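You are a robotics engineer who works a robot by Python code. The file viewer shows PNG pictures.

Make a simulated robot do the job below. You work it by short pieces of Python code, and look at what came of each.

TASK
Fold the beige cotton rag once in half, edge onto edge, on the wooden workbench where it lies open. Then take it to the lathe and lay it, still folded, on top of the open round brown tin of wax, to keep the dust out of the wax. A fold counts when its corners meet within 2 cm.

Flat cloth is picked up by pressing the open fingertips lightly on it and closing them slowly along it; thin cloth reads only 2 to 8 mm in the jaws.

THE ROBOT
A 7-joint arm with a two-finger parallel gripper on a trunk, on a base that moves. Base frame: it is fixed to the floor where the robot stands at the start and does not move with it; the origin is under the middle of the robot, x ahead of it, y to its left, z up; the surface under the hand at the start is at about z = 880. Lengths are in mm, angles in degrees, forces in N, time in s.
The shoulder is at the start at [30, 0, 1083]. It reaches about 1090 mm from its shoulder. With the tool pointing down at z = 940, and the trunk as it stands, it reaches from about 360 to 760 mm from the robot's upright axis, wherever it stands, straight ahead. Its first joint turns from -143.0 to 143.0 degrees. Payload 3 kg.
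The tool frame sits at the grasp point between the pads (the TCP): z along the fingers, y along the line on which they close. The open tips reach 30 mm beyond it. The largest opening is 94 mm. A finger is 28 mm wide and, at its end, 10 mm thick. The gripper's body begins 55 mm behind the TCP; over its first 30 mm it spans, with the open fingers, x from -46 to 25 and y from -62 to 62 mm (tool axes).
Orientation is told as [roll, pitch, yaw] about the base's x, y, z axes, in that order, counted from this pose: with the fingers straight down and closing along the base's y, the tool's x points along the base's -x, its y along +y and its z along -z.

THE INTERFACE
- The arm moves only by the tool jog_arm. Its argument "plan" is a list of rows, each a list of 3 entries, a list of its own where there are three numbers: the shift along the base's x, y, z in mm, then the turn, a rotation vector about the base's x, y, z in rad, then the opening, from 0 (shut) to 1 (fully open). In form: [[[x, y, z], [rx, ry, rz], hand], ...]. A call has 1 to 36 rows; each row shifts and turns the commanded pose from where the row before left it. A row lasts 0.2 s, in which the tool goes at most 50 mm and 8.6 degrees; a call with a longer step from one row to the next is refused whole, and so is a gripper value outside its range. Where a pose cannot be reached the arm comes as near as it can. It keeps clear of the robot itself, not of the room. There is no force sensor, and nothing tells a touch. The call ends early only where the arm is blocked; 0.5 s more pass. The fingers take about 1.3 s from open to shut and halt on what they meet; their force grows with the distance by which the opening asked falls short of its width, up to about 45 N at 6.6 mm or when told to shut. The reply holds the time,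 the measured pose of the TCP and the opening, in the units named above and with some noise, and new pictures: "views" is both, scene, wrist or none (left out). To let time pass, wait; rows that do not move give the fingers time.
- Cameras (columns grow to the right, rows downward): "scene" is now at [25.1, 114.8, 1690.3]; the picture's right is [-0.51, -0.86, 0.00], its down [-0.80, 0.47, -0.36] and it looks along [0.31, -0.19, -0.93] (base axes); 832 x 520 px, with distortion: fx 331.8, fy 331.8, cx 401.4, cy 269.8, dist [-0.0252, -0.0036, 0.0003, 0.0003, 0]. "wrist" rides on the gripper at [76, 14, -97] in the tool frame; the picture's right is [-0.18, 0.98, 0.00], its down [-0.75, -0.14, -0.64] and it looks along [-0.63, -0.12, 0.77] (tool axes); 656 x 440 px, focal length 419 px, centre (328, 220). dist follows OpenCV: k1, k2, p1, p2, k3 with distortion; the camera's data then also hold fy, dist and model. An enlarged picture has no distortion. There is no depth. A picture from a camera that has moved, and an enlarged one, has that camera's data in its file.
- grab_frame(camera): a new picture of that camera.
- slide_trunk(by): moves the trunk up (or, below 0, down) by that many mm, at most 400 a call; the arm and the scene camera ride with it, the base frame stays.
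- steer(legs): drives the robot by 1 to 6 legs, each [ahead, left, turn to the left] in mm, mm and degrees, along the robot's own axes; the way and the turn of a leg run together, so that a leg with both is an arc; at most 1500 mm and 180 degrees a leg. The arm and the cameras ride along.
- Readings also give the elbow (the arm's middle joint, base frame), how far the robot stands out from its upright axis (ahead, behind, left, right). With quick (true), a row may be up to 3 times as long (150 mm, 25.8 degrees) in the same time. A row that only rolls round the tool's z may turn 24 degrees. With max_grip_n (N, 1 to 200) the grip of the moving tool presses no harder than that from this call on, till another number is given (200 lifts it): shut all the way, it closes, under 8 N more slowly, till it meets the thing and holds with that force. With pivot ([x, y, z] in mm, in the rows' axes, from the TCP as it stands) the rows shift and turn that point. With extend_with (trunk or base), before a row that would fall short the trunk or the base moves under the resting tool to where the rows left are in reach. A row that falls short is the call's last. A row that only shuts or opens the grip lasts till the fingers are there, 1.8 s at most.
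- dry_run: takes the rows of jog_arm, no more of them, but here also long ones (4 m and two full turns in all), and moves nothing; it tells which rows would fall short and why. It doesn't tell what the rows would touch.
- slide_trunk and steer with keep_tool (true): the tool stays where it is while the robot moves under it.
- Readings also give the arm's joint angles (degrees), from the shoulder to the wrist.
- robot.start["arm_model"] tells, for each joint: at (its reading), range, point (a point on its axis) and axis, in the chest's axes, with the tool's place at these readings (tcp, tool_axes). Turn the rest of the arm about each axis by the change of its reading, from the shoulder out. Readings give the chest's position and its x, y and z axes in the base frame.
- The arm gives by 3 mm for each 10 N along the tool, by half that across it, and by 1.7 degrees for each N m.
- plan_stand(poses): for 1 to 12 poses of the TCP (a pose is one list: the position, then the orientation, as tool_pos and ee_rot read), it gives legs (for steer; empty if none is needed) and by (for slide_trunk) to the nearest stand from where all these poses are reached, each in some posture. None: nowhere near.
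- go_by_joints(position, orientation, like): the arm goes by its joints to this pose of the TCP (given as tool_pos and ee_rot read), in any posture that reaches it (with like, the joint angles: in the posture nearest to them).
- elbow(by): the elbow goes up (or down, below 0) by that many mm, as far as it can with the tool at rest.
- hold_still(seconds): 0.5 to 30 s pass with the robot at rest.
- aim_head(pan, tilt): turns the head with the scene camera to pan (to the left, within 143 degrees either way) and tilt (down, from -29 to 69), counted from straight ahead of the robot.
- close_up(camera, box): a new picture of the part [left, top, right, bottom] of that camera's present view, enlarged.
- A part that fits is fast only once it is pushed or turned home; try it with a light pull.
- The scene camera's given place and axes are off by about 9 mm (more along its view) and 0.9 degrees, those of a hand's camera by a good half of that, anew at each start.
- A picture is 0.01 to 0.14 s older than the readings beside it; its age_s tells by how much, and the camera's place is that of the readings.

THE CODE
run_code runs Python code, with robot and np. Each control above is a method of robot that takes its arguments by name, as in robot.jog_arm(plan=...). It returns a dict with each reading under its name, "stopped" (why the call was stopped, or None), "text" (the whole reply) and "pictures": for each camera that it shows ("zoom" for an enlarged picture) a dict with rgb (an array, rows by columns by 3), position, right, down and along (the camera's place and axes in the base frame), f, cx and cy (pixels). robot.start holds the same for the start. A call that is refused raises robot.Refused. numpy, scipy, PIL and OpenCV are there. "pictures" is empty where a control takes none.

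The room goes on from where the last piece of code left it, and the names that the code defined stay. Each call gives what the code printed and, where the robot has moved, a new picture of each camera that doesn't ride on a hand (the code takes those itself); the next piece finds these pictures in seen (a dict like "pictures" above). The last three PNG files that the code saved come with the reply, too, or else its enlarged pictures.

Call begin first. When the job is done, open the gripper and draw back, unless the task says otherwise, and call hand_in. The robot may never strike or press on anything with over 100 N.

Request:
begin()

```text
The code runs in /workdir/runs/start0.
time_s: 0.0
tool_pos: [378.1, 425.6, 1103.5]
ee_rot: [-0.1, -0.1, -0.1]
grip_width: 94.2
joint angles: [-56.7, 13.1, 5.8, 20.4, -10.4, 19.6, 54.8]
elbow: [273.3, 280.7, 1483.3]
trunk travel left (down, up): [-175.0, 215.0]
robot x, y, heading: [-0.5, -5.2, -0.0]
stands out: [442.0, 265.0, 494.0, 235.0]
chest position: [2.5, 3.6, 1167.0]
chest axes: [[1.0, 0.0, -0.0017], [0.0, 1.0, -0.0032], [0.0017, 0.0032, 1.0]]
head pan, tilt: [-30.4, 68.8]
at 0 s; pictures: scene
```

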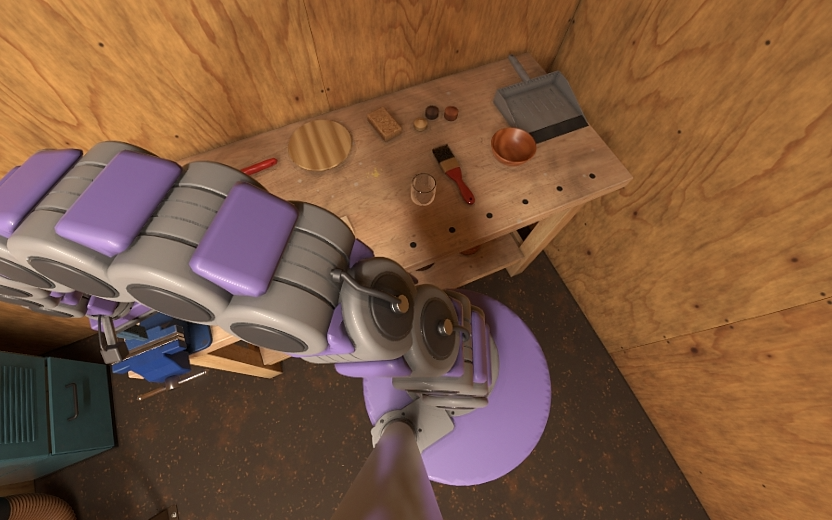

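```python
print(robot.start.keys())
print(robot.start['arm_model'])
from PIL import Image
def save(p,name):
    Image.fromarray(np.asarray(p['rgb']).astype(np.uint8)).save(name)
r=robot.grab_frame(camera='wrist')
print(r['text'])
save(r['pictures']['wrist'],'w.png')
print({k:v for k,v in r['pictures']['wrist'].items() if k!='rgb'})
r=robot.aim_head(pan=20,tilt=55)
save(r['pictures']['scene'],'s1.png')
print({k:v for k,v in r['pictures']['scene'].items() if k!='rgb'})
r=robot.aim_head(pan=90,tilt=40)
save(r['pictures']['scene'],'s2.png')
```

```text
dict_keys(['stopped', 'text', 'time_s', 'tool_pos', 'ee_rot', 'grip_width', 'joint angles', 'elbow', 'trunk travel left (down, up)', 'robot x, y, heading', 'stands out', 'chest position', 'chest axes', 'head pan, tilt', 'pictures', 'arm_model'])
{'at': [-56.74, 13.12, 5.81, 20.39, -10.44, 19.6, 54.76], 'range': [[-141.0, 141.0], [-24.0, 37.0], [-36.0, 36.0], [-17.0, 37.0], [-164.0, 164.0], [-39.0, 39.0], [-172.0, 172.0]], 'point': [[28.1, -3.5, -84.1], [52.8, 33.9, 128.6], [105.7, 101.9, 234.1], [270.1, 273.0, 317.8], [303.8, 320.8, 282.9], [372.4, 418.0, 135.0], [372.5, 418.3, 75.0]], 'axis': [[0.0017, 0.0032, -1.0], [-2.5086, 1.6453, 0.0011], [0.8503, 1.2973, -1.2626], [-2.9973, 2.5738, 0.626], [0.4951, 0.7013, -0.5129], [-2.4498, 1.7316, 0.0029], [0.0026, 0.0053, -1.0]], 'slides': [False, False, False, False, False, False, False], 'tcp': [372.9, 419.1, -60.0], 'tool_axes': [[-1.0, 0.0003, -0.0026], [0.0003, 1.0, 0.0053], [0.0026, 0.0053, -1.0]]}
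taken
{'position': array([ 299.9,  441.2, 1198.4]), 'right': array([ 0.1842,  0.9829, -0.0021]), 'down': array([ 0.755 , -0.1401,  0.6405]), 'along': array([ 0.6293, -0.1196, -0.7679]), 'f': 419.1, 'cx': 328.0, 'cy': 220.0, 'age_s': 0.047}
{'position': array([  47.5,  172.7, 1706.9]), 'right': array([ 0.3422, -0.9396,  0.0025]), 'down': array([-0.7713, -0.2825, -0.5703]), 'along': array([ 0.5366,  0.1932, -0.8214]), 'f': 331.8, 'cx': 401.4, 'cy': 269.8, 'fy': 331.8, 'dist': array([-0.0252, -0.0036,  0.0003,  0.0003,  0.    ]), 'model': 'radial', 'age_s': 0.024}
at 3 s; pictures: scene, w.png, s1.png, s2.png
```

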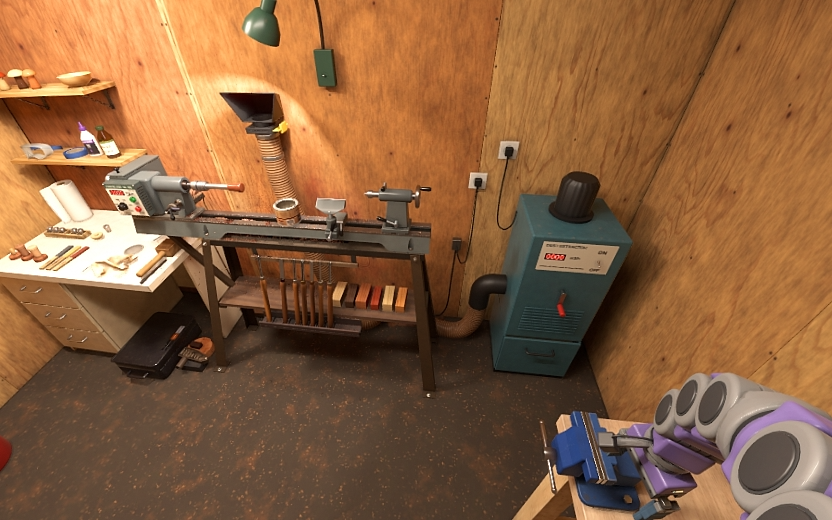

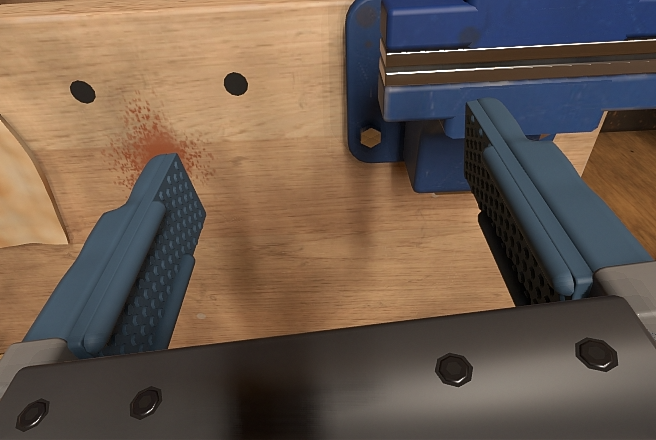

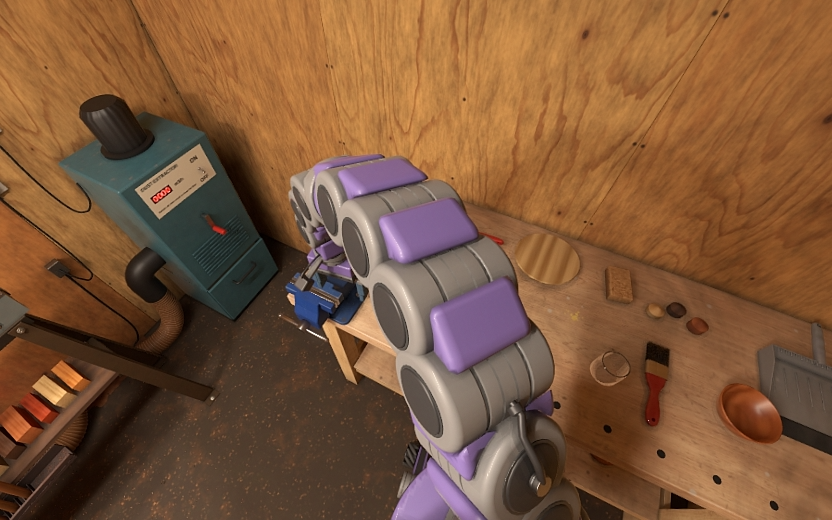

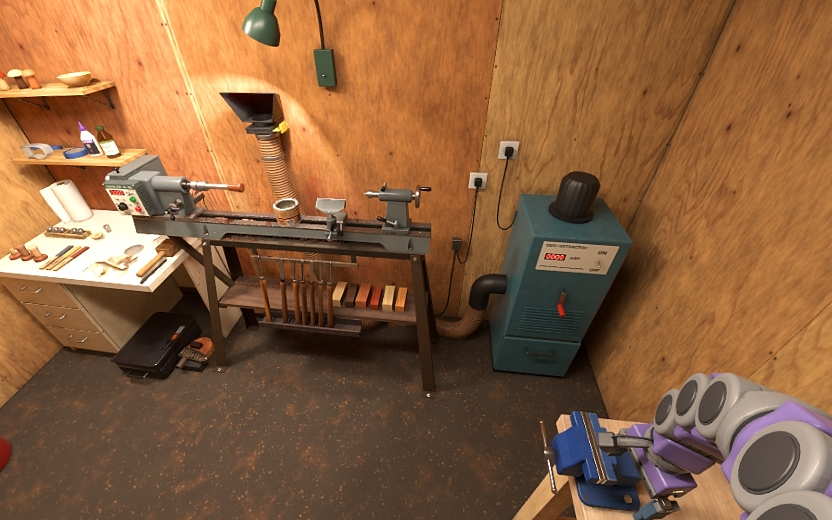

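```python
import cv2
from scipy.spatial.transform import Rotation as Rot
np.set_printoptions(precision=1,suppress=True)
def ray(p,u,v):
    if 'dist' in p and p['dist'] is not None:
        K=np.array([[p['f'],0,p['cx']],[0,p.get('fy',p['f']),p['cy']],[0,0,1]])
        x,y=cv2.undistortPoints(np.array([[[u,v]]],float),K,np.array(p['dist'],float))[0,0]
    else:
        x,y=(u-p['cx'])/p['f'],(v-p['cy'])/p['f']
    d=np.array(p['right'])*x+np.array(p['down'])*y+np.array(p['along'])
    return np.array(p['position'],float),d/np.linalg.norm(d)
def onz(p,u,v,z):
    o,d=ray(p,u,v); return o+d*(z-o[2])/d[2]
def proj(p,P):
    P=np.atleast_2d(np.array(P,float))-np.array(p['position'])
    c=np.stack([P@np.array(p['right']),P@np.array(p['down']),P@np.array(p['along'])],1)
    K=np.array([[p['f'],0,p['cx']],[0,p.get('fy',p['f']),p['cy']],[0,0,1]])
    d=np.array(p['dist'],float) if p.get('dist') is not None else np.zeros(5)
    return cv2.projectPoints(c,np.zeros(3),np.zeros(3),K,d)[0][:,0]
def tri(obs):
    A=np.zeros((3,3));b=np.zeros(3)
    for p,u,v in obs:
        o,d=ray(p,u,v);M=np.eye(3)-np.outer(d,d);A+=M;b+=M@o
    X=np.linalg.solve(A,b)
    res=[np.linalg.norm(np.cross(X-ray(p,u,v)[0],ray(p,u,v)[1])) for p,u,v in obs]
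    return X,np.array(res)
def st(r):
    print({k:r.get(k) for k in ['stopped','time_s','tool_pos','ee_rot','grip_width','joint angles','elbow','robot x, y, heading','trunk travel left (down, up)']})
P_lathe0=r['pictures']['scene']
z=robot.close_up(camera='scene',box=[220,160,380,260])
P_tin0=z['pictures']['zoom'];save(P_tin0,'z1.png')
print({k:v for k,v in P_tin0.items() if k!='rgb'})
r=robot.aim_head(pan=-10,tilt=62)
print(robot.dry_run(plan=[[[-150,100,50],[0,0,0],1]])['text'])
print(robot.dry_run(plan=[[[50,-300,100],[0,0,0],1]])['text'])
```

```text
{'position': array([ -27.3,  240.5, 1729.7]), 'right': array([ 1.,  0., -0.]), 'down': array([-0. , -0.6, -0.8]), 'along': array([-0. ,  0.8, -0.6]), 'f': 1696.2, 'cx': 940.0, 'cy': 568.2, 'age_s': 0.03}
every row is in reach
every row is in reach
at 6 s; pictures: scene, z1.png
```

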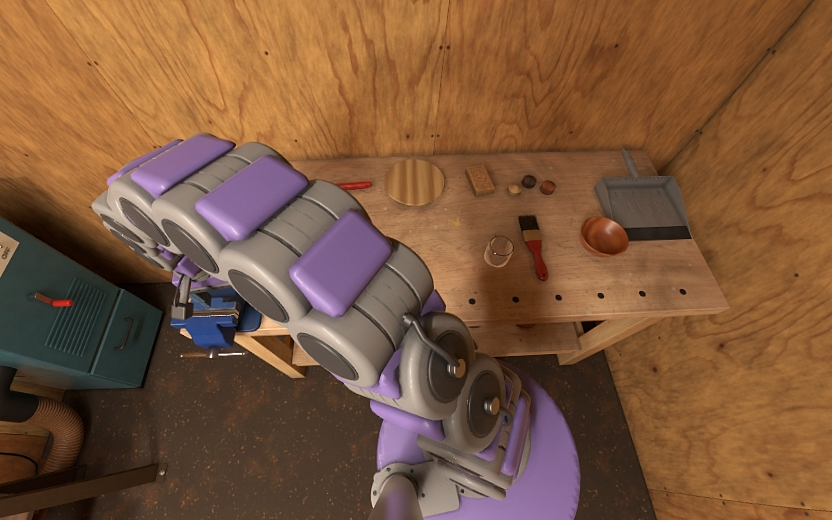

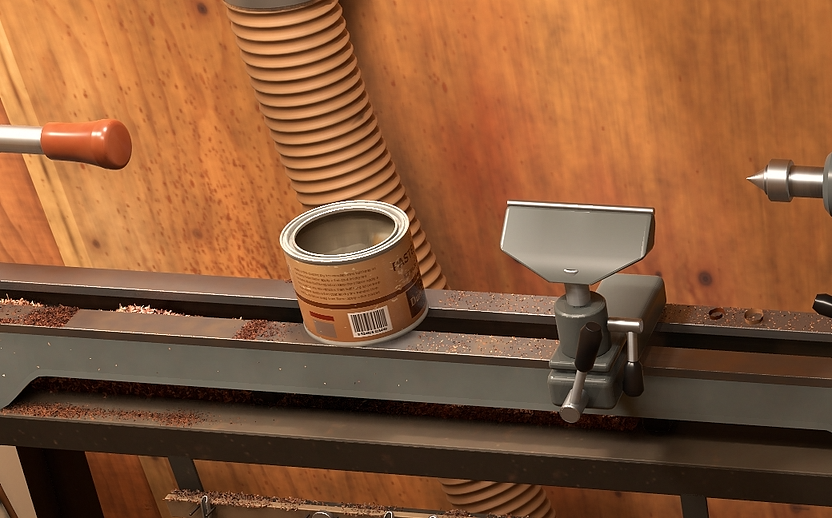

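```python
cur={'p':np.array(robot.start['tool_pos'],float),'g':1.0}
def rows(dp,dr=(0,0,0),g=None,step=40,astep=7.5,n=None):
    dp=np.array(dp,float);dr=np.array(dr,float)
    if g is None:g=cur['g']
    if n is None:n=max(1,int(np.ceil(np.linalg.norm(dp)/step)),int(np.ceil(np.degrees(np.linalg.norm(dr))/astep)))
    return [[(dp/n).tolist(),(dr/n).tolist(),float(g)] for _ in range(n)]
pl=rows([0,0,60])+rows([-330,130,0],[0,0,np.radians(40)])
print(robot.dry_run(plan=pl)['text'])
r=robot.jog_arm(plan=pl,views='none');st(r)
r=robot.aim_head(pan=0,tilt=62)
S0=r['pictures']['scene']
```

```text
would fall short: row 9, 10, 11 (row 9: the arm would meet the robot's body; short by 10.0 mm and 1.0 degrees; the last pose is in reach with the trunk moved by -100.0 mm; with extend_with the robot looks for a place from which the rows are in reach)
{'stopped': None, 'time_s': 8.4, 'tool_pos': [127.1, 522.0, 1164.3], 'ee_rot': [0.0, -0.1, 29.9], 'grip_width': 94.2, 'joint angles': [-79.6, 10.8, 0.1, 20.5, -0.4, 21.8, 49.7], 'elbow': [88.1, 329.2, 1530.4], 'robot x, y, heading': [-0.5, -5.2, -0.0], 'trunk travel left (down, up)': [-175.0, 215.0]}
at 10 s; pictures: scene
```

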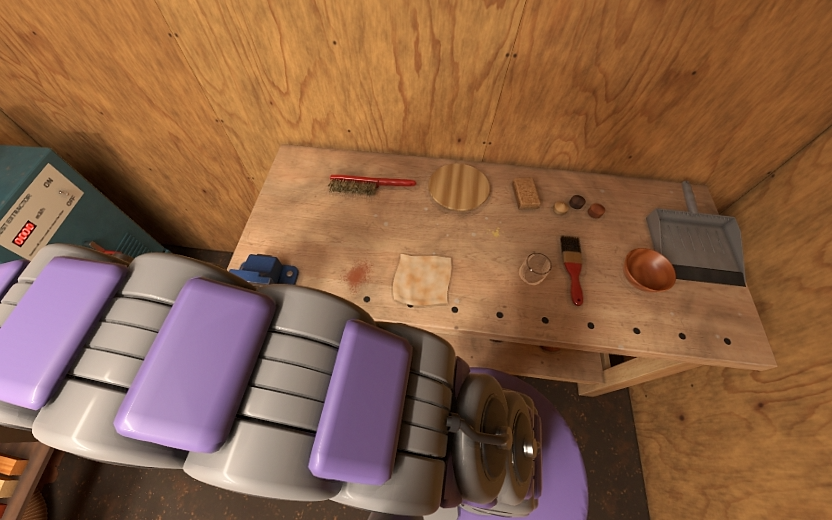

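```python
z=robot.close_up(camera='scene',box=[350,235,494,325])
Z0=z['pictures']['zoom'];save(Z0,'z1.png')
for uv in [(400,254),(451,258),(448,305),(392,301)]:
    print(onz(S0,*uv,880))
for uv in [(775,366),(460,333),(280,146),(710,183),(455,310),(367,299)]:
    print(onz(S0,*uv,880))
```

```text
[527.5 147.5 880. ]
[514.7   2.1 880. ]
[371.1  20.1 880. ]
[382.2 168.4 880. ]
[ 203.6 -800.4  880. ]
[294.8  -5.5 880. ]
[967.5 569.9 880. ]
[ 810.2 -895.6  880. ]
[357.    2.6 880. ]
[387.8 235.2 880. ]
at 10 s; pictures: z1.png
```

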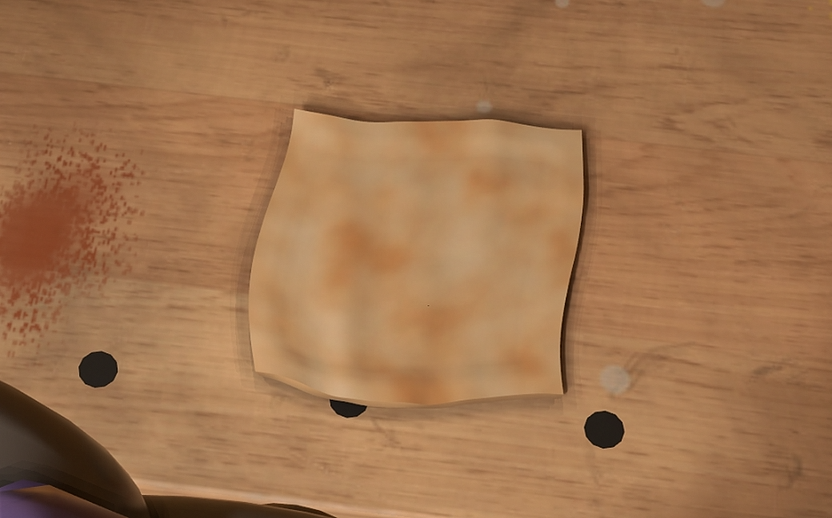

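```python
R0=np.diag([-1.,1,-1])
def Rof(rpy): return Rot.from_euler('xyz',rpy,degrees=True).as_matrix()
def upd(r):
    cur['meas']=np.array(r['tool_pos'],float);cur['mrot']=np.array(r['ee_rot'],float);cur['r']=r
upd(robot.hold_still(seconds=0.5))
cur['p']=cur['meas'].copy();cur['R']=Rof(cur['mrot'])
def plan_to(wps,step=40,astep=7.5):
    p=cur['p'].copy();R=cur['R'].copy();g=cur['g'];pl=[]
    for w in wps:
        P=np.array(w[0],float) if w[0] is not None else p
        Rn=R if (len(w)<2 or w[1] is None) else (Rof(w[1]) if np.ndim(w[1])==1 else np.array(w[1]))
        g2=g if (len(w)<3 or w[2] is None) else w[2]
        dr=Rot.from_matrix(Rn@R.T).as_rotvec()
        n=w[3] if len(w)>3 else max(1,int(np.ceil(np.linalg.norm(P-p)/step)),int(np.ceil(np.degrees(np.linalg.norm(dr))/astep)))
        for i in range(n):
            pl.append([((P-p)/n).tolist(),(dr/n).tolist(),float(g+(g2-g)*(i+1)/n)])
        p,R,g=P,Rn,g2
    return pl,p,R,g
def go(wps,step=40,astep=7.5,views='none',check=True,**kw):
    pl,p,R,g=plan_to(wps,step,astep)
    for i in range(0,len(pl),36):
        c=pl[i:i+36]
        if check:
            t=robot.dry_run(plan=c)['text']
            if 'every row' not in t:
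                print('DRY:',t);raise RuntimeError('unreachable')
        r=robot.jog_arm(plan=c,views=views,**kw);upd(r)
        if r['stopped']:
            print('STOPPED',r['text']);cur['p']=cur['meas'].copy();cur['R']=Rof(cur['mrot']);cur['g']=c[-1][2];return r
        for row in c:
            cur['p']=cur['p']+np.array(row[0]);cur['R']=Rot.from_rotvec(row[1]).as_matrix()@cur['R'];cur['g']=row[2]
    print('cmd',cur['p'],Rot.from_matrix(cur['R']).as_euler('xyz',degrees=True),'meas',r['tool_pos'],r['ee_rot'],'grip',r['grip_width'],'t',r['time_s'])
    return r
def dry(wps):
    pl,_,_,_=plan_to(wps,step=120,astep=20);return robot.dry_run(plan=pl)['text']
def wr(name=None):
    p=robot.grab_frame(camera='wrist')['pictures']['wrist']
    if name:save(p,name)
    return p
print(dry([([380,430,1160],[0,0,0]),([420,84,1100],[0,0,0])]))
print(dry([([380,430,1160],[0,0,0]),([420,84,1100],[0,0,0]),([380,84,1050],)]))
print(dry([([380,430,1160],[0,0,0]),([420,84,1100],[0,0,0]),([380,84,910],)]))
```

```text
every row is in reach
every row is in reach
every row is in reach
at 10 s; pictures: scene
```

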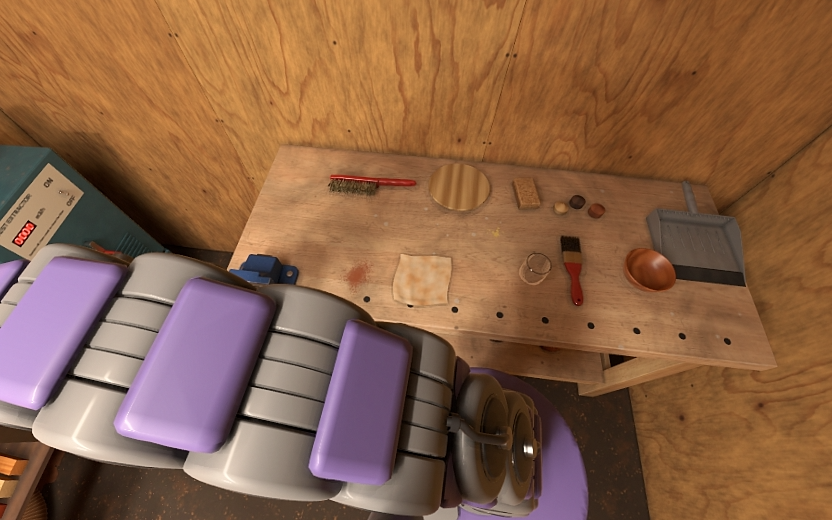

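```python
r=go([([380,430,1160],[0,0,0]),([420,84,1100],[0,0,0]),([370,84,1050],)]);st(r)
W1=wr('w1.png')
print(dry([([440,84,1050],[0,20,0])]))
```

```text
cmd [ 370.   84. 1050.] [0. 0. 0.] meas [369.0, 87.5, 1050.8] [-0.3, -0.1, 0.0] grip 94.2 t 14.2
{'stopped': None, 'time_s': 14.2, 'tool_pos': [369.0, 87.5, 1050.8], 'ee_rot': [-0.3, -0.1, 0.0], 'grip_width': 94.2, 'joint angles': [-14.8, 6.5, 6.1, 34.5, -29.0, 8.2, 37.5], 'elbow': [303.7, 36.1, 1500.2], 'robot x, y, heading': [-0.5, -5.2, -0.0], 'trunk travel left (down, up)': [-175.0, 215.0]}
every row is in reach
at 14 s; pictures: scene, w1.png
```

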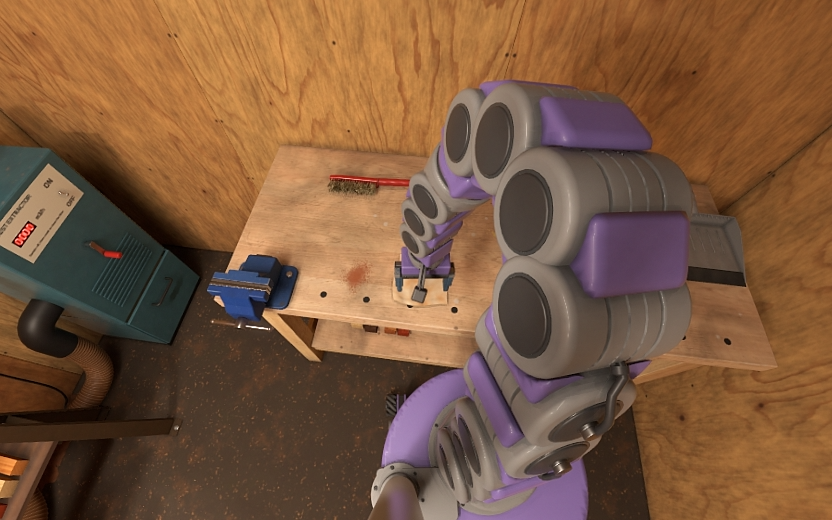

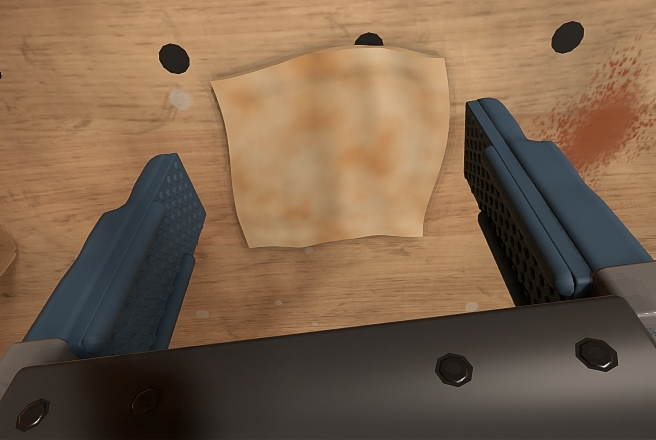

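```python
r=go([([480,84,1030],[0,25,0])]);W2=wr('w2.png')
r=go([([390,84,990],[0,5,0])]);W3=wr('w3.png')
```

```text
cmd [ 480.   84. 1030.] [-0. 25.  0.] meas [478.4, 82.3, 1031.3] [0.4, 25.3, 0.1] grip 94.2 t 15.6
cmd [390.  84. 990.] [ 0.  5. -0.] meas [387.5, 81.0, 994.3] [0.1, 5.1, 0.0] grip 94.2 t 17.4
at 17 s; pictures: scene, w2.png, w3.png
```

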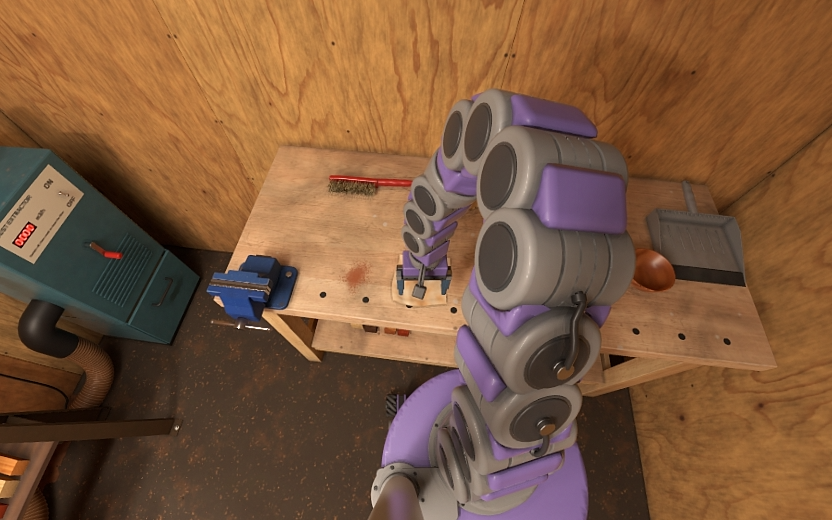

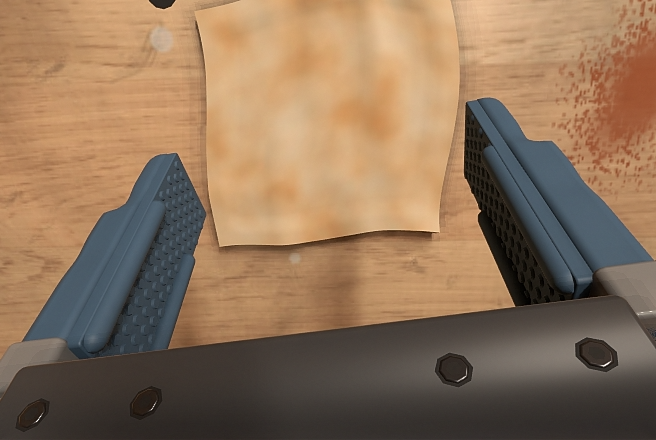

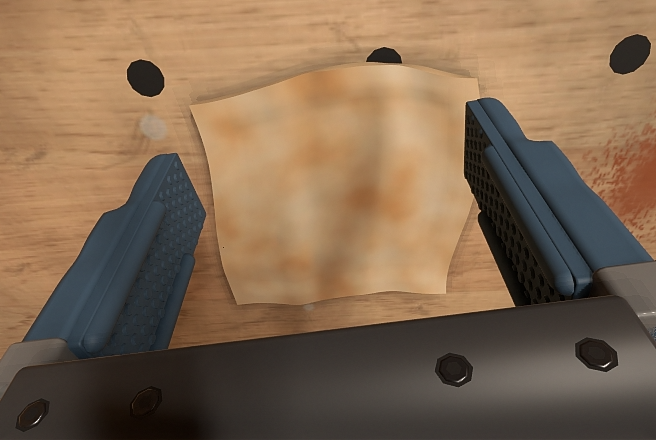

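```python
pts={'C(near right)':[(W1,211,82),(W2,195,12),(W3,190,106)],
'B(far right)':[(W1,249,247),(W2,219,246),(W3,237,304)],
'A(far left)':[(W1,422,236),(W2,439,233),(W3,446,293)],
'D(near left)':[(W1,445,58),(W3,478,78)],
'spot':[(W1,181,99),(W2,161,39),(W3,153,127)],
'spot2':[(W1,309,251),(W2,295,258),(W3,309,308)],
'hole':[(W1,174.5,59),(W3,145.5,78)],
}
for k,v in pts.items():
    print(k,*tri(v),[onz(p,u,w,880)[:2] for p,u,w in v])
```

```text
C(near right) [380.2   8.3 885.1] [0.6 0.5 0.4] [array([381.5,   7. ]), array([378.7,   6.1]), array([382. ,   6.2])]
B(far right) [525.8 -12.8 883.7] [1.2 0.3 1. ] [array([527.6, -14. ]), array([526.9, -14.6]), array([530.8, -15. ])]
A(far left) [537.6 135.  886. ] [1.2 0.2 1.1] [array([542. , 134.9]), array([539.7, 135.9]), array([545.1, 136.8])]
D(near left) [391.6 154.5 886.9] [0.3 0.3] [array([394. , 155.7]), array([394.3, 156.6])]
spot [389.6 -18.4 879.3] [1.2 0.8 0.4] [array([388.8, -16.9]), array([389.6, -19. ]), array([389.7, -18.4])]
spot2 [543.4  36.5 879.4] [0.8 0.1 0.7] [array([541.9,  36.5]), array([543.3,  36.8]), array([543.8,  36.7])]
hole [363.   -9.3 882.8] [0.5 0.5] [array([363.4, -10.1]), array([363.9, -11.1])]
at 17 s; pictures: none, as the robot has not moved
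```

```python
def ortho(p,c,half,z,s=3,grid=20):
    n=int(2*half*s)
    xs=c[0]+half-(np.arange(n)+.5)/s; ys=c[1]+half-(np.arange(n)+.5)/s
    X,Y=np.meshgrid(xs,ys,indexing='ij')
    P=np.stack([X.ravel(),Y.ravel(),np.full(X.size,z)],1)-np.array(p['position'])
    cz=P@np.array(p['along']);x=P@np.array(p['right'])/cz;y=P@np.array(p['down'])/cz
    if p.get('dist') is not None:
        k1,k2,p1,p2,k3=p['dist'];r2=x*x+y*y;f=1+k1*r2+k2*r2*r2
        x,y=x*f+2*p1*x*y+p2*(r2+2*x*x),y*f+p1*(r2+2*y*y)+2*p2*x*y
    u=(x*p['f']+p['cx']).reshape(n,n).astype(np.float32);v=(y*p['f']+p['cy']).reshape(n,n).astype(np.float32)
    im=cv2.remap(np.ascontiguousarray(p['rgb']).astype(np.uint8),u,v,cv2.INTER_CUBIC)
    if grid:
        ov=im.copy()
        for gx in np.arange(np.ceil((c[0]-half)/grid)*grid,c[0]+half,grid):
            rr=int((c[0]+half-gx)*s);cv2.line(ov,(0,rr),(n,rr),(0,255,255),1);cv2.putText(im,str(int(gx)),(2,rr-2),0,0.35,(0,0,0),1);cv2.putText(ov,str(int(gx)),(2,rr-2),0,0.35,(0,0,0),1)
        for gy in np.arange(np.ceil((c[1]-half)/grid)*grid,c[1]+half,grid):
            cc=int((c[1]+half-gy)*s);cv2.line(ov,(cc,0),(cc,n),(0,255,255),1);cv2.putText(im,str(int(gy)),(cc+2,10),0,0.35,(0,0,0),1);cv2.putText(ov,str(int(gy)),(cc+2,10),0,0.35,(0,0,0),1)
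        im=cv2.addWeighted(im,0.75,ov,0.25,0)
    return im
Image.fromarray(np.hstack([ortho(W1,(459,71),110,883),ortho(W2,(459,71),110,883)])).save('o.png')
print(dry([([345,75,940],[0,-25,0])]))
print(dry([([440,230,930],[-30,0,-90])]))
print(dry([([440,200,930],[0,-25,-90])]))
```

```text
would fall short: row 1, 2 (row 1: joint 4 at its end (1 is at the shoulder); short by 9.0 mm and 4.0 degrees; the last pose is in reach with the trunk moved by 200.0 mm; with extend_with the robot looks for a place from which the rows are in reach)
every row is in reach
every row is in reach
at 17 s; pictures: scene, o.png
```

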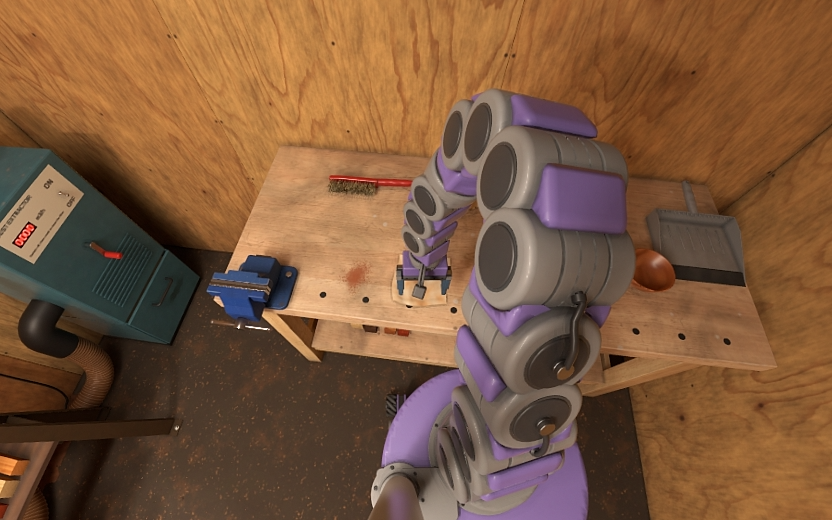

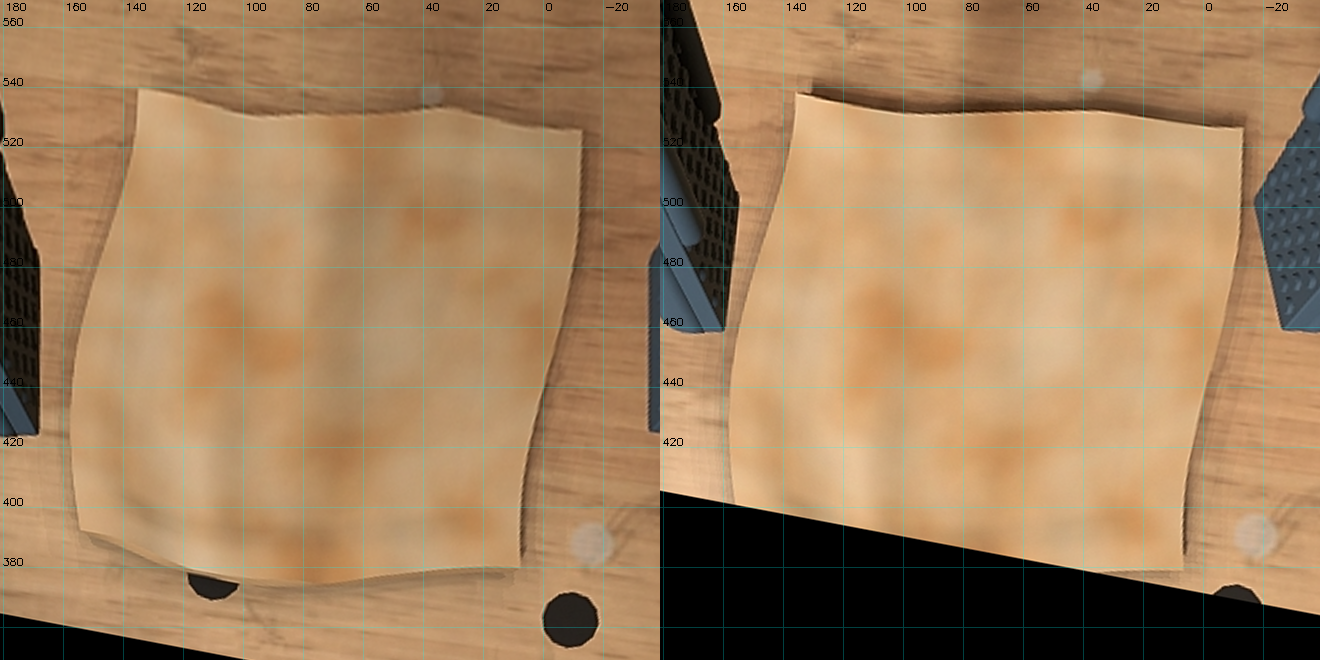

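```python
r=go([([450,150,1010],[0,0,-45]),([450,170,980],[0,-15,-90]),([455,170,940],[0,-25,-90])]);st(r)
W4=wr('w1.png')
```

```text
cmd [455. 170. 940.] [ -0. -25. -90.] meas [454.1, 168.2, 939.4] [-0.1, -24.8, -90.0] grip 94.2 t 21.6
{'stopped': None, 'time_s': 21.6, 'tool_pos': [454.1, 168.2, 939.4], 'ee_rot': [-0.1, -24.8, -90.0], 'grip_width': 94.2, 'joint angles': [-15.4, 17.3, -22.0, 23.3, 12.7, 15.5, 128.0], 'elbow': [334.8, 255.1, 1349.7], 'robot x, y, heading': [-0.5, -5.3, -0.0], 'trunk travel left (down, up)': [-177.0, 213.0]}
at 22 s; pictures: scene, w1.png
```

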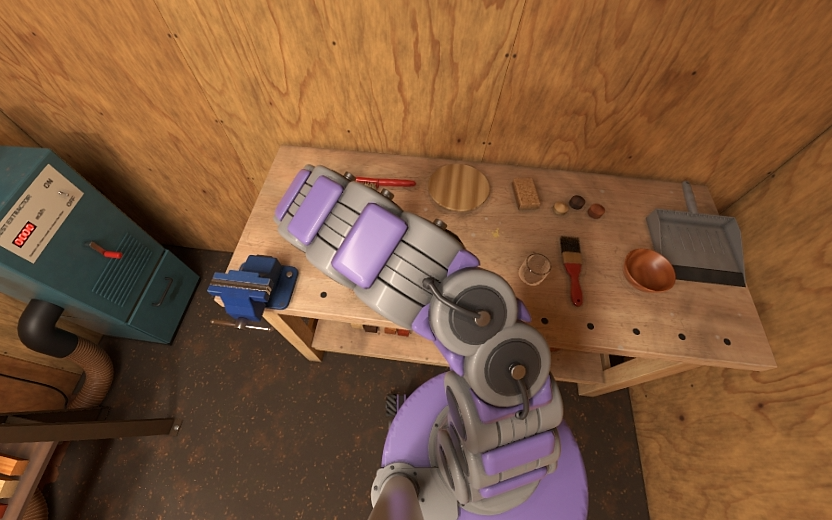

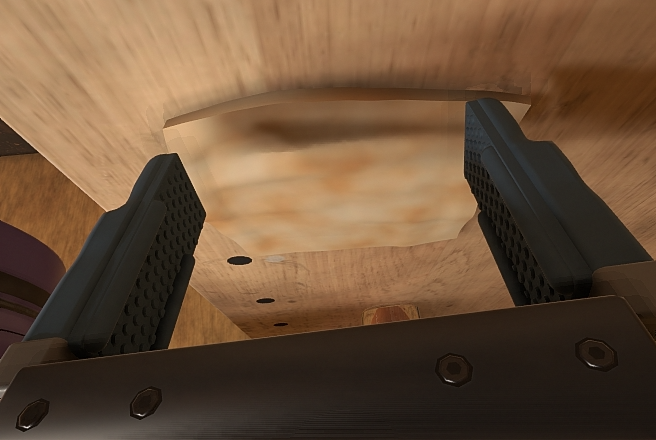

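```python
z=robot.close_up(camera='wrist',box=[140,40,360,188]);Z=z['pictures']['zoom']
Image.fromarray(Z['rgb'][::-1,::-1]).save('z1.png')
z=robot.close_up(camera='wrist',box=[340,40,560,188]);Z2=z['pictures']['zoom']
Image.fromarray(Z2['rgb'][::-1,::-1]).save('z2.png')
print(tri([(W1,445,58),(W3,478,78),(W4,164,128)]))
print(tri([(W1,422,236),(W2,439,233),(W3,446,293),(W4,531,105)]))
print(tri([(W1,211,82),(W2,195,12),(W3,190,106),(W4,249,253)]))
```

```text
(array([391.3, 154.7, 887. ]), array([0.4, 0.6, 0.7]))
(array([535.3, 134.4, 889.1]), array([1.5, 1.4, 0.8, 0.7]))
(array([378.8,   9.2, 885.6]), array([0.8, 1.9, 1.6, 4.1]))
at 22 s; pictures: z1.png, z2.png
```

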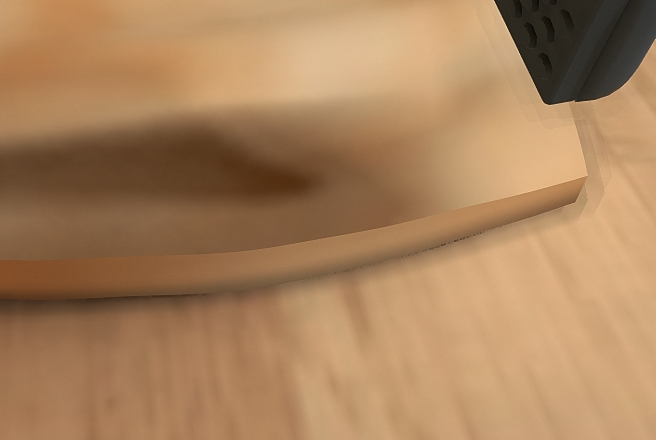

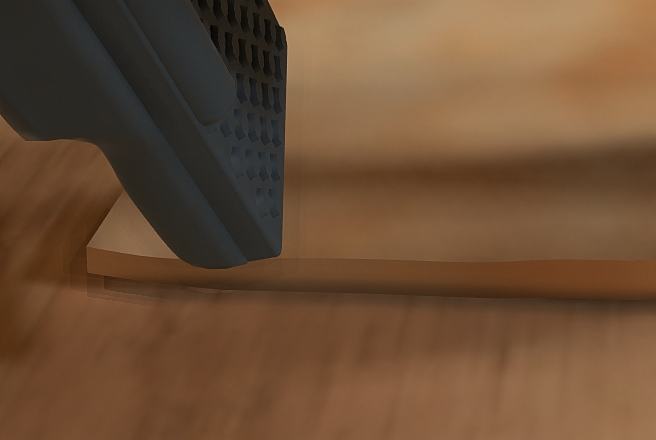

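```python
YAW=-6.2
uu=np.array([np.cos(np.radians(YAW)),np.sin(np.radians(YAW)),0]);nn=np.array([-uu[1],uu[0],0])
r=go([([455,170,990],[0,-10,-80]),([465,140,980],[0,0,YAW])]);st(r)
r=go([(None,None,38/94,1)]);
r=go([([464,137,940],)],step=15);st(r)
r=robot.hold_still(seconds=1);st(r)
W5=wr('w1.png')
z=robot.close_up(camera='scene',box=[350,235,494,325]);save(z['pictures']['zoom'],'z1.png')
```

```text
cmd [465. 140. 980.] [-0.   0.  -6.2] meas [464.9, 138.6, 981.0] [0.2, 0.1, -6.0] grip 94.2 t 24.7
{'stopped': None, 'time_s': 24.7, 'tool_pos': [464.9, 138.6, 981.0], 'ee_rot': [0.2, 0.1, -6.0], 'grip_width': 94.2, 'joint angles': [-21.7, 13.5, 7.4, 28.3, -24.5, 9.2, 39.9], 'elbow': [386.8, 84.8, 1427.1], 'robot x, y, heading': [-0.4, -5.2, -0.0], 'trunk travel left (down, up)': [-177.0, 213.0]}
cmd [465. 140. 980.] [-0.   0.  -6.2] meas [465.5, 140.3, 982.5] [0.0, -0.2, -6.1] grip 38.3 t 25.6
cmd [464. 137. 940.] [-0.   0.  -6.2] meas [464.7, 137.3, 941.4] [0.0, -0.2, -6.0] grip 38.3 t 26.6
{'stopped': None, 'time_s': 26.6, 'tool_pos': [464.7, 137.3, 941.4], 'ee_rot': [0.0, -0.2, -6.0], 'grip_width': 38.3, 'joint angles': [-20.8, 15.3, 6.1, 28.4, -24.0, 7.0, 40.5], 'elbow': [400.2, 92.9, 1388.7], 'robot x, y, heading': [-0.5, -5.2, -0.0], 'trunk travel left (down, up)': [-177.0, 213.0]}
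{'stopped': None, 'time_s': 27.6, 'tool_pos': [464.4, 137.0, 941.6], 'ee_rot': [0.0, -0.2, -6.1], 'grip_width': 38.3, 'joint angles': [-20.8, 15.3, 6.1, 28.4, -24.0, 7.0, 40.5], 'elbow': [400.2, 92.9, 1388.7], 'robot x, y, heading': [-0.5, -5.2, -0.0], 'trunk travel left (down, up)': [-177.0, 213.0]}
at 28 s; pictures: scene, w1.png, z1.png
```

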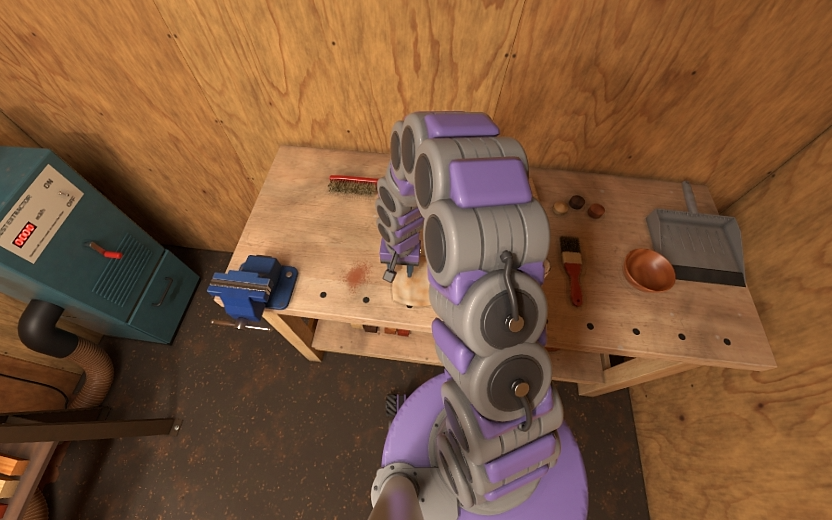

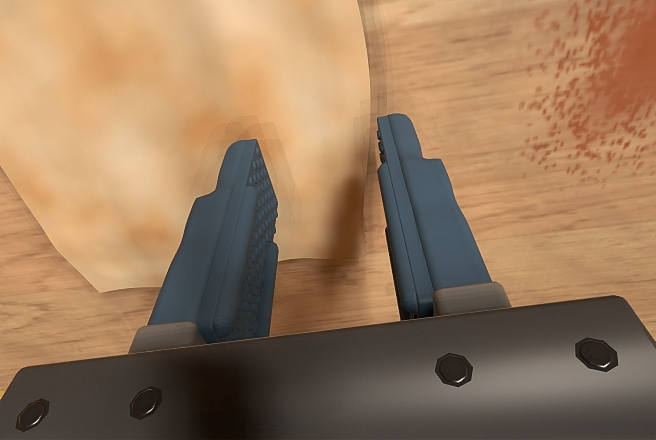

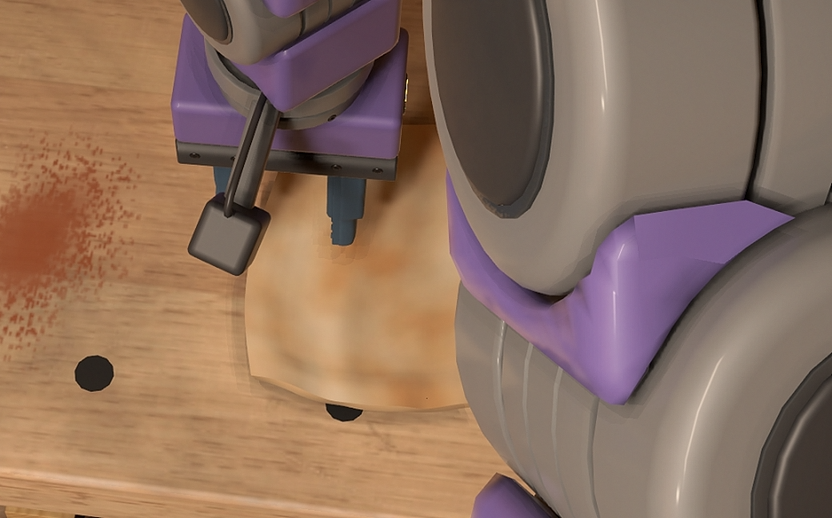

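```python
def toolpt(t,r=None):
    r=r or cur['r'];return np.array(r['tool_pos'])+Rof(r['ee_rot'])@R0@np.array(t,float)
upd(r)
for t in [(14,19,30),(-14,19,30),(14,-19,30),(-14,-19,30)]:
    print(t,proj(W5,toolpt(t)))
for uv in [(358,0),(368,60),(370,120),(366,200),(361,258)]:
    print(onz(W5,*uv,885))
r=go([([464,139,921],)],step=10)
for zc in [917,915,913,911.5,910,908.5]:
    r=go([([464,139,zc],),(None,None,None,2)])
W6=wr('w1.png')
```

```text
(14, 19, 30) [[378.4 112.4]]
(-14, 19, 30) [[386.6 182.8]]
(14, -19, 30) [[264.3 131.7]]
(-14, -19, 30) [[285.1 198. ]]
[425.  158.9 885. ]
[445.  157.7 885. ]
[468.1 153.1 885. ]
[506.4 142.5 885. ]
[542.3 131.4 885. ]
cmd [464. 139. 921.] [-0.   0.  -6.2] meas [463.7, 138.1, 921.2] [-0.1, -0.2, -6.1] grip 38.3 t 28.6
cmd [464. 139. 917.] [-0.   0.  -6.2] meas [464.4, 139.5, 917.0] [-0.1, -0.2, -6.1] grip 38.3 t 29.6
cmd [464. 139. 915.] [-0.   0.  -6.2] meas [464.6, 139.0, 915.1] [-0.1, -0.2, -6.1] grip 38.3 t 30.3
cmd [464. 139. 913.] [-0.   0.  -6.2] meas [464.3, 141.5, 913.6] [-0.2, -0.2, -6.1] grip 38.2 t 31.0
cmd [464.  139.  911.5] [-0.   0.  -6.2] meas [464.3, 141.3, 913.5] [-0.2, -0.2, -6.1] grip 38.1 t 31.7
cmd [464. 139. 910.] [-0.   0.  -6.2] meas [463.8, 139.3, 912.4] [-0.3, -0.3, -6.1] grip 38.1 t 32.4
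cmd [464.  139.  908.5] [-0.   0.  -6.2] meas [463.8, 139.3, 912.1] [-0.4, -0.2, -6.1] grip 38.0 t 33.1
at 33 s; pictures: scene, w1.png
```

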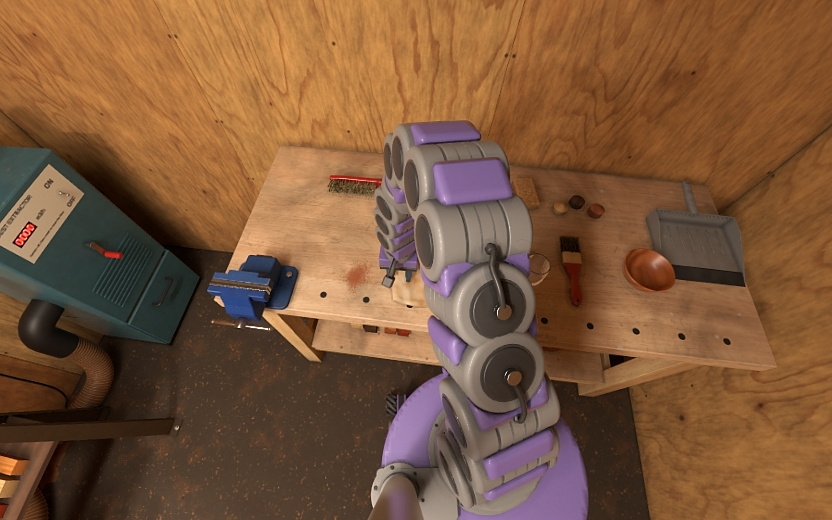

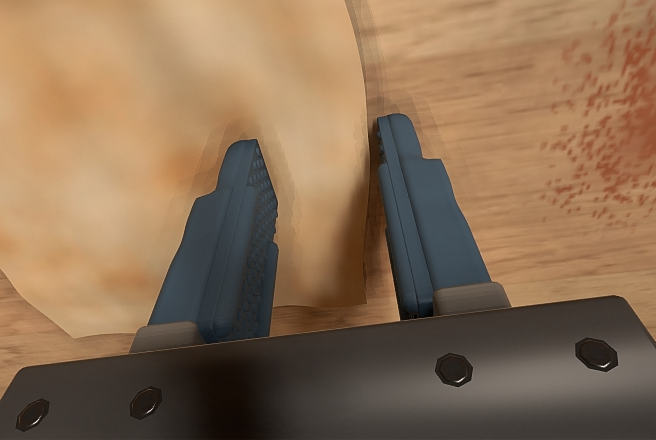

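```python
def flip(p): return np.asarray(p['rgb'])[::-1,::-1]
def wrf(name):
    p=wr();Image.fromarray(flip(p)).save(name);return p
r=go([([464,140,909.5],[-2.5,0,YAW],None,2)])
P=cur['p'].copy()
r=go([(P-nn*8,None,22/94,4),(None,None,None,1)])
W7=wrf('w1.png')
```

```text
cmd [464.  140.  909.5] [-2.5 -0.  -6.2] meas [465.5, 141.4, 912.8] [-2.6, -0.1, -6.3] grip 38.4 t 33.8
cmd [463.1 132.  909.5] [-2.5 -0.  -6.2] meas [464.9, 133.9, 912.5] [-2.6, -0.4, -6.1] grip 20.2 t 34.9
at 35 s; pictures: scene, w1.png
```

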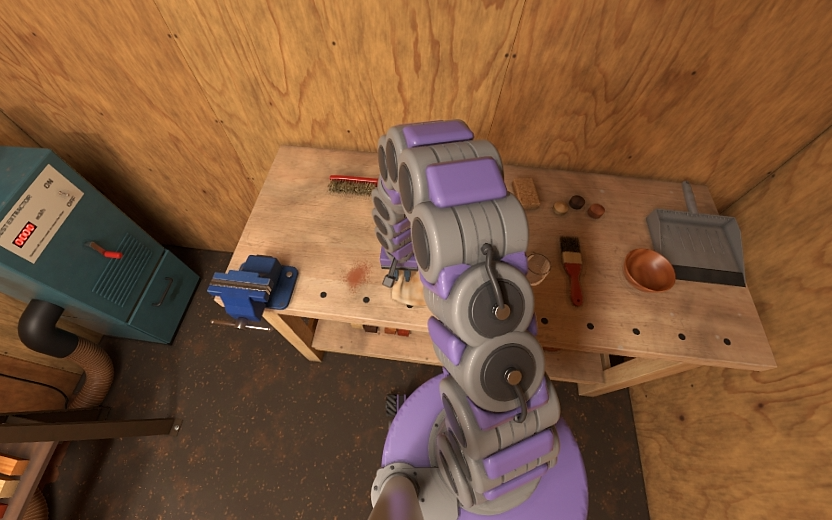

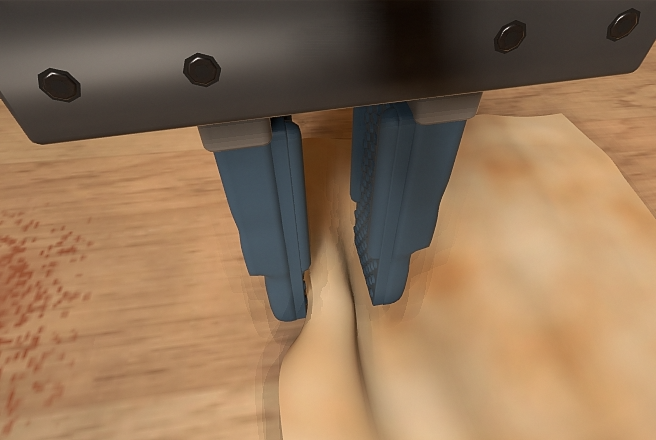

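```python
P=cur['p'].copy()
r=go([(P-nn*8,None,6/94,4),(None,None,0,1),(None,None,0,2)])
W8=wrf('w1.png')
r=go([(cur['p']+np.array([0,-3,25]),)],step=6)
W9=wrf('w2.png')
z=robot.close_up(camera='scene',box=[350,235,494,325]);save(z['pictures']['zoom'],'z1.png')
```

```text
cmd [462.3 124.1 909.5] [-2.5 -0.  -6.2] meas [464.0, 123.7, 913.3] [-2.6, -0.1, -6.3] grip 3.9 t 36.7
cmd [462.3 121.1 934.5] [-2.5 -0.  -6.2] meas [463.3, 120.4, 935.9] [-2.7, -0.2, -6.2] grip 3.8 t 38.1
at 38 s; pictures: scene, w1.png, w2.png, z1.png
```

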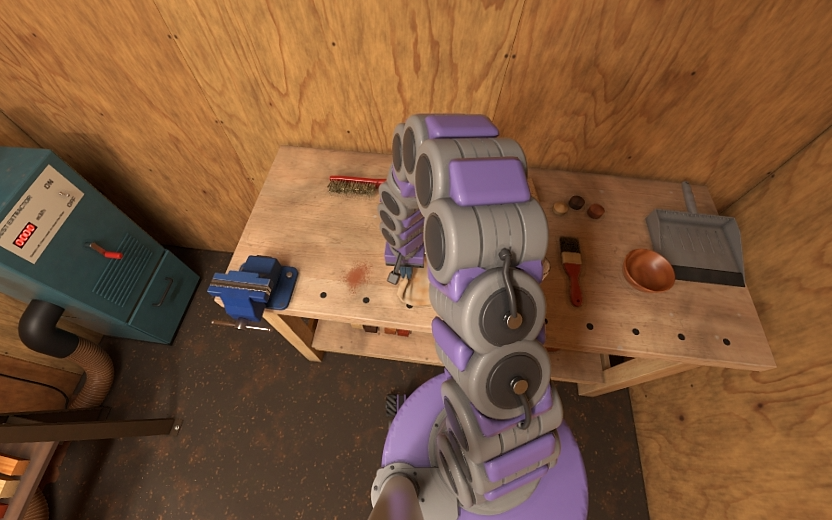

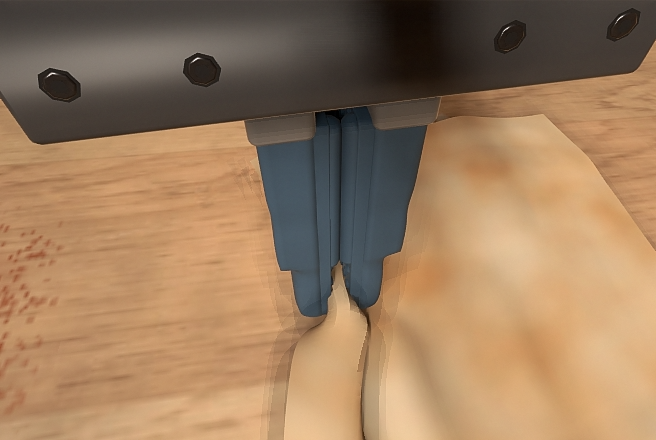

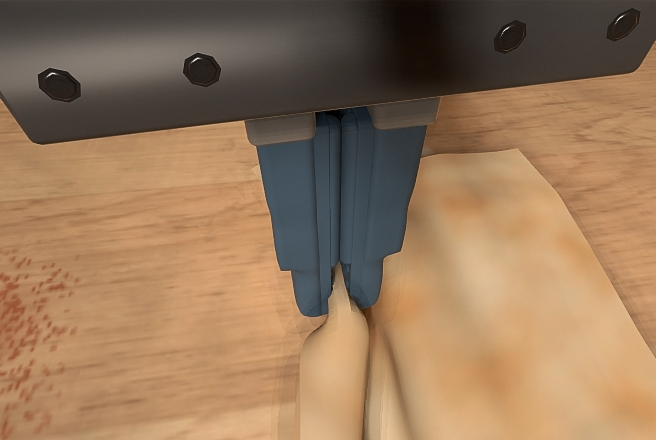

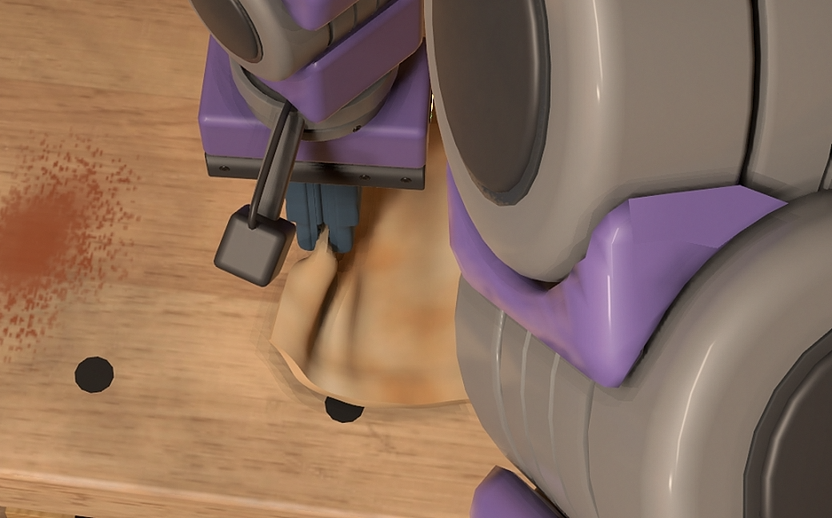

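```python
C0=np.array([458.7,71.2,880.])
def Rr(roll,yaw=None,pitch=0): return Rof([roll,pitch,YAW if yaw is None else yaw])
def tipw(s,h,roll,a=0,g=None,n=None):
    R=Rr(roll);T=C0+nn*s+uu*a+np.array([0,0,h])
    P=T-R@np.array([0,0,-30.])
    return (P,R,g) if n is None else (P,R,g,n)
T=toolpt((0,0,30));print(T,(T-C0)@uu,(T-C0)@nn)
print(dry([tipw(30,48,10),tipw(10,58,25),tipw(-20,52,45),tipw(-45,25,60),tipw(-50,20,70)]))
def zs(name,box=[350,235,494,325]):
    z=robot.close_up(camera='scene',box=box);save(z['pictures']['zoom'],name);return z['pictures']['zoom']
r=go([tipw(32,46,10),tipw(10,58,25)],step=6,astep=4);st(r)
W=wrf('w1.png');Z=zs('z1.png')
```

```text
[463.3 119.  905.9] -0.6358705757930128 47.995830942396346
every row is in reach
cmd [458.4  68.5 965.2] [25.   0.  -6.2] meas [460.4, 66.9, 964.5] [25.2, 0.1, -6.0] grip 3.9 t 41.0
{'stopped': None, 'time_s': 41.0, 'tool_pos': [460.4, 66.9, 964.5], 'ee_rot': [25.2, 0.1, -6.0], 'grip_width': 3.9, 'joint angles': [-6.0, 13.5, 28.1, 29.8, -44.9, 8.1, 16.8], 'elbow': [355.8, -134.4, 1361.2], 'robot x, y, heading': [-0.6, -5.2, -0.0], 'trunk travel left (down, up)': [-177.0, 213.0]}
at 41 s; pictures: scene, w1.png, z1.png
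```

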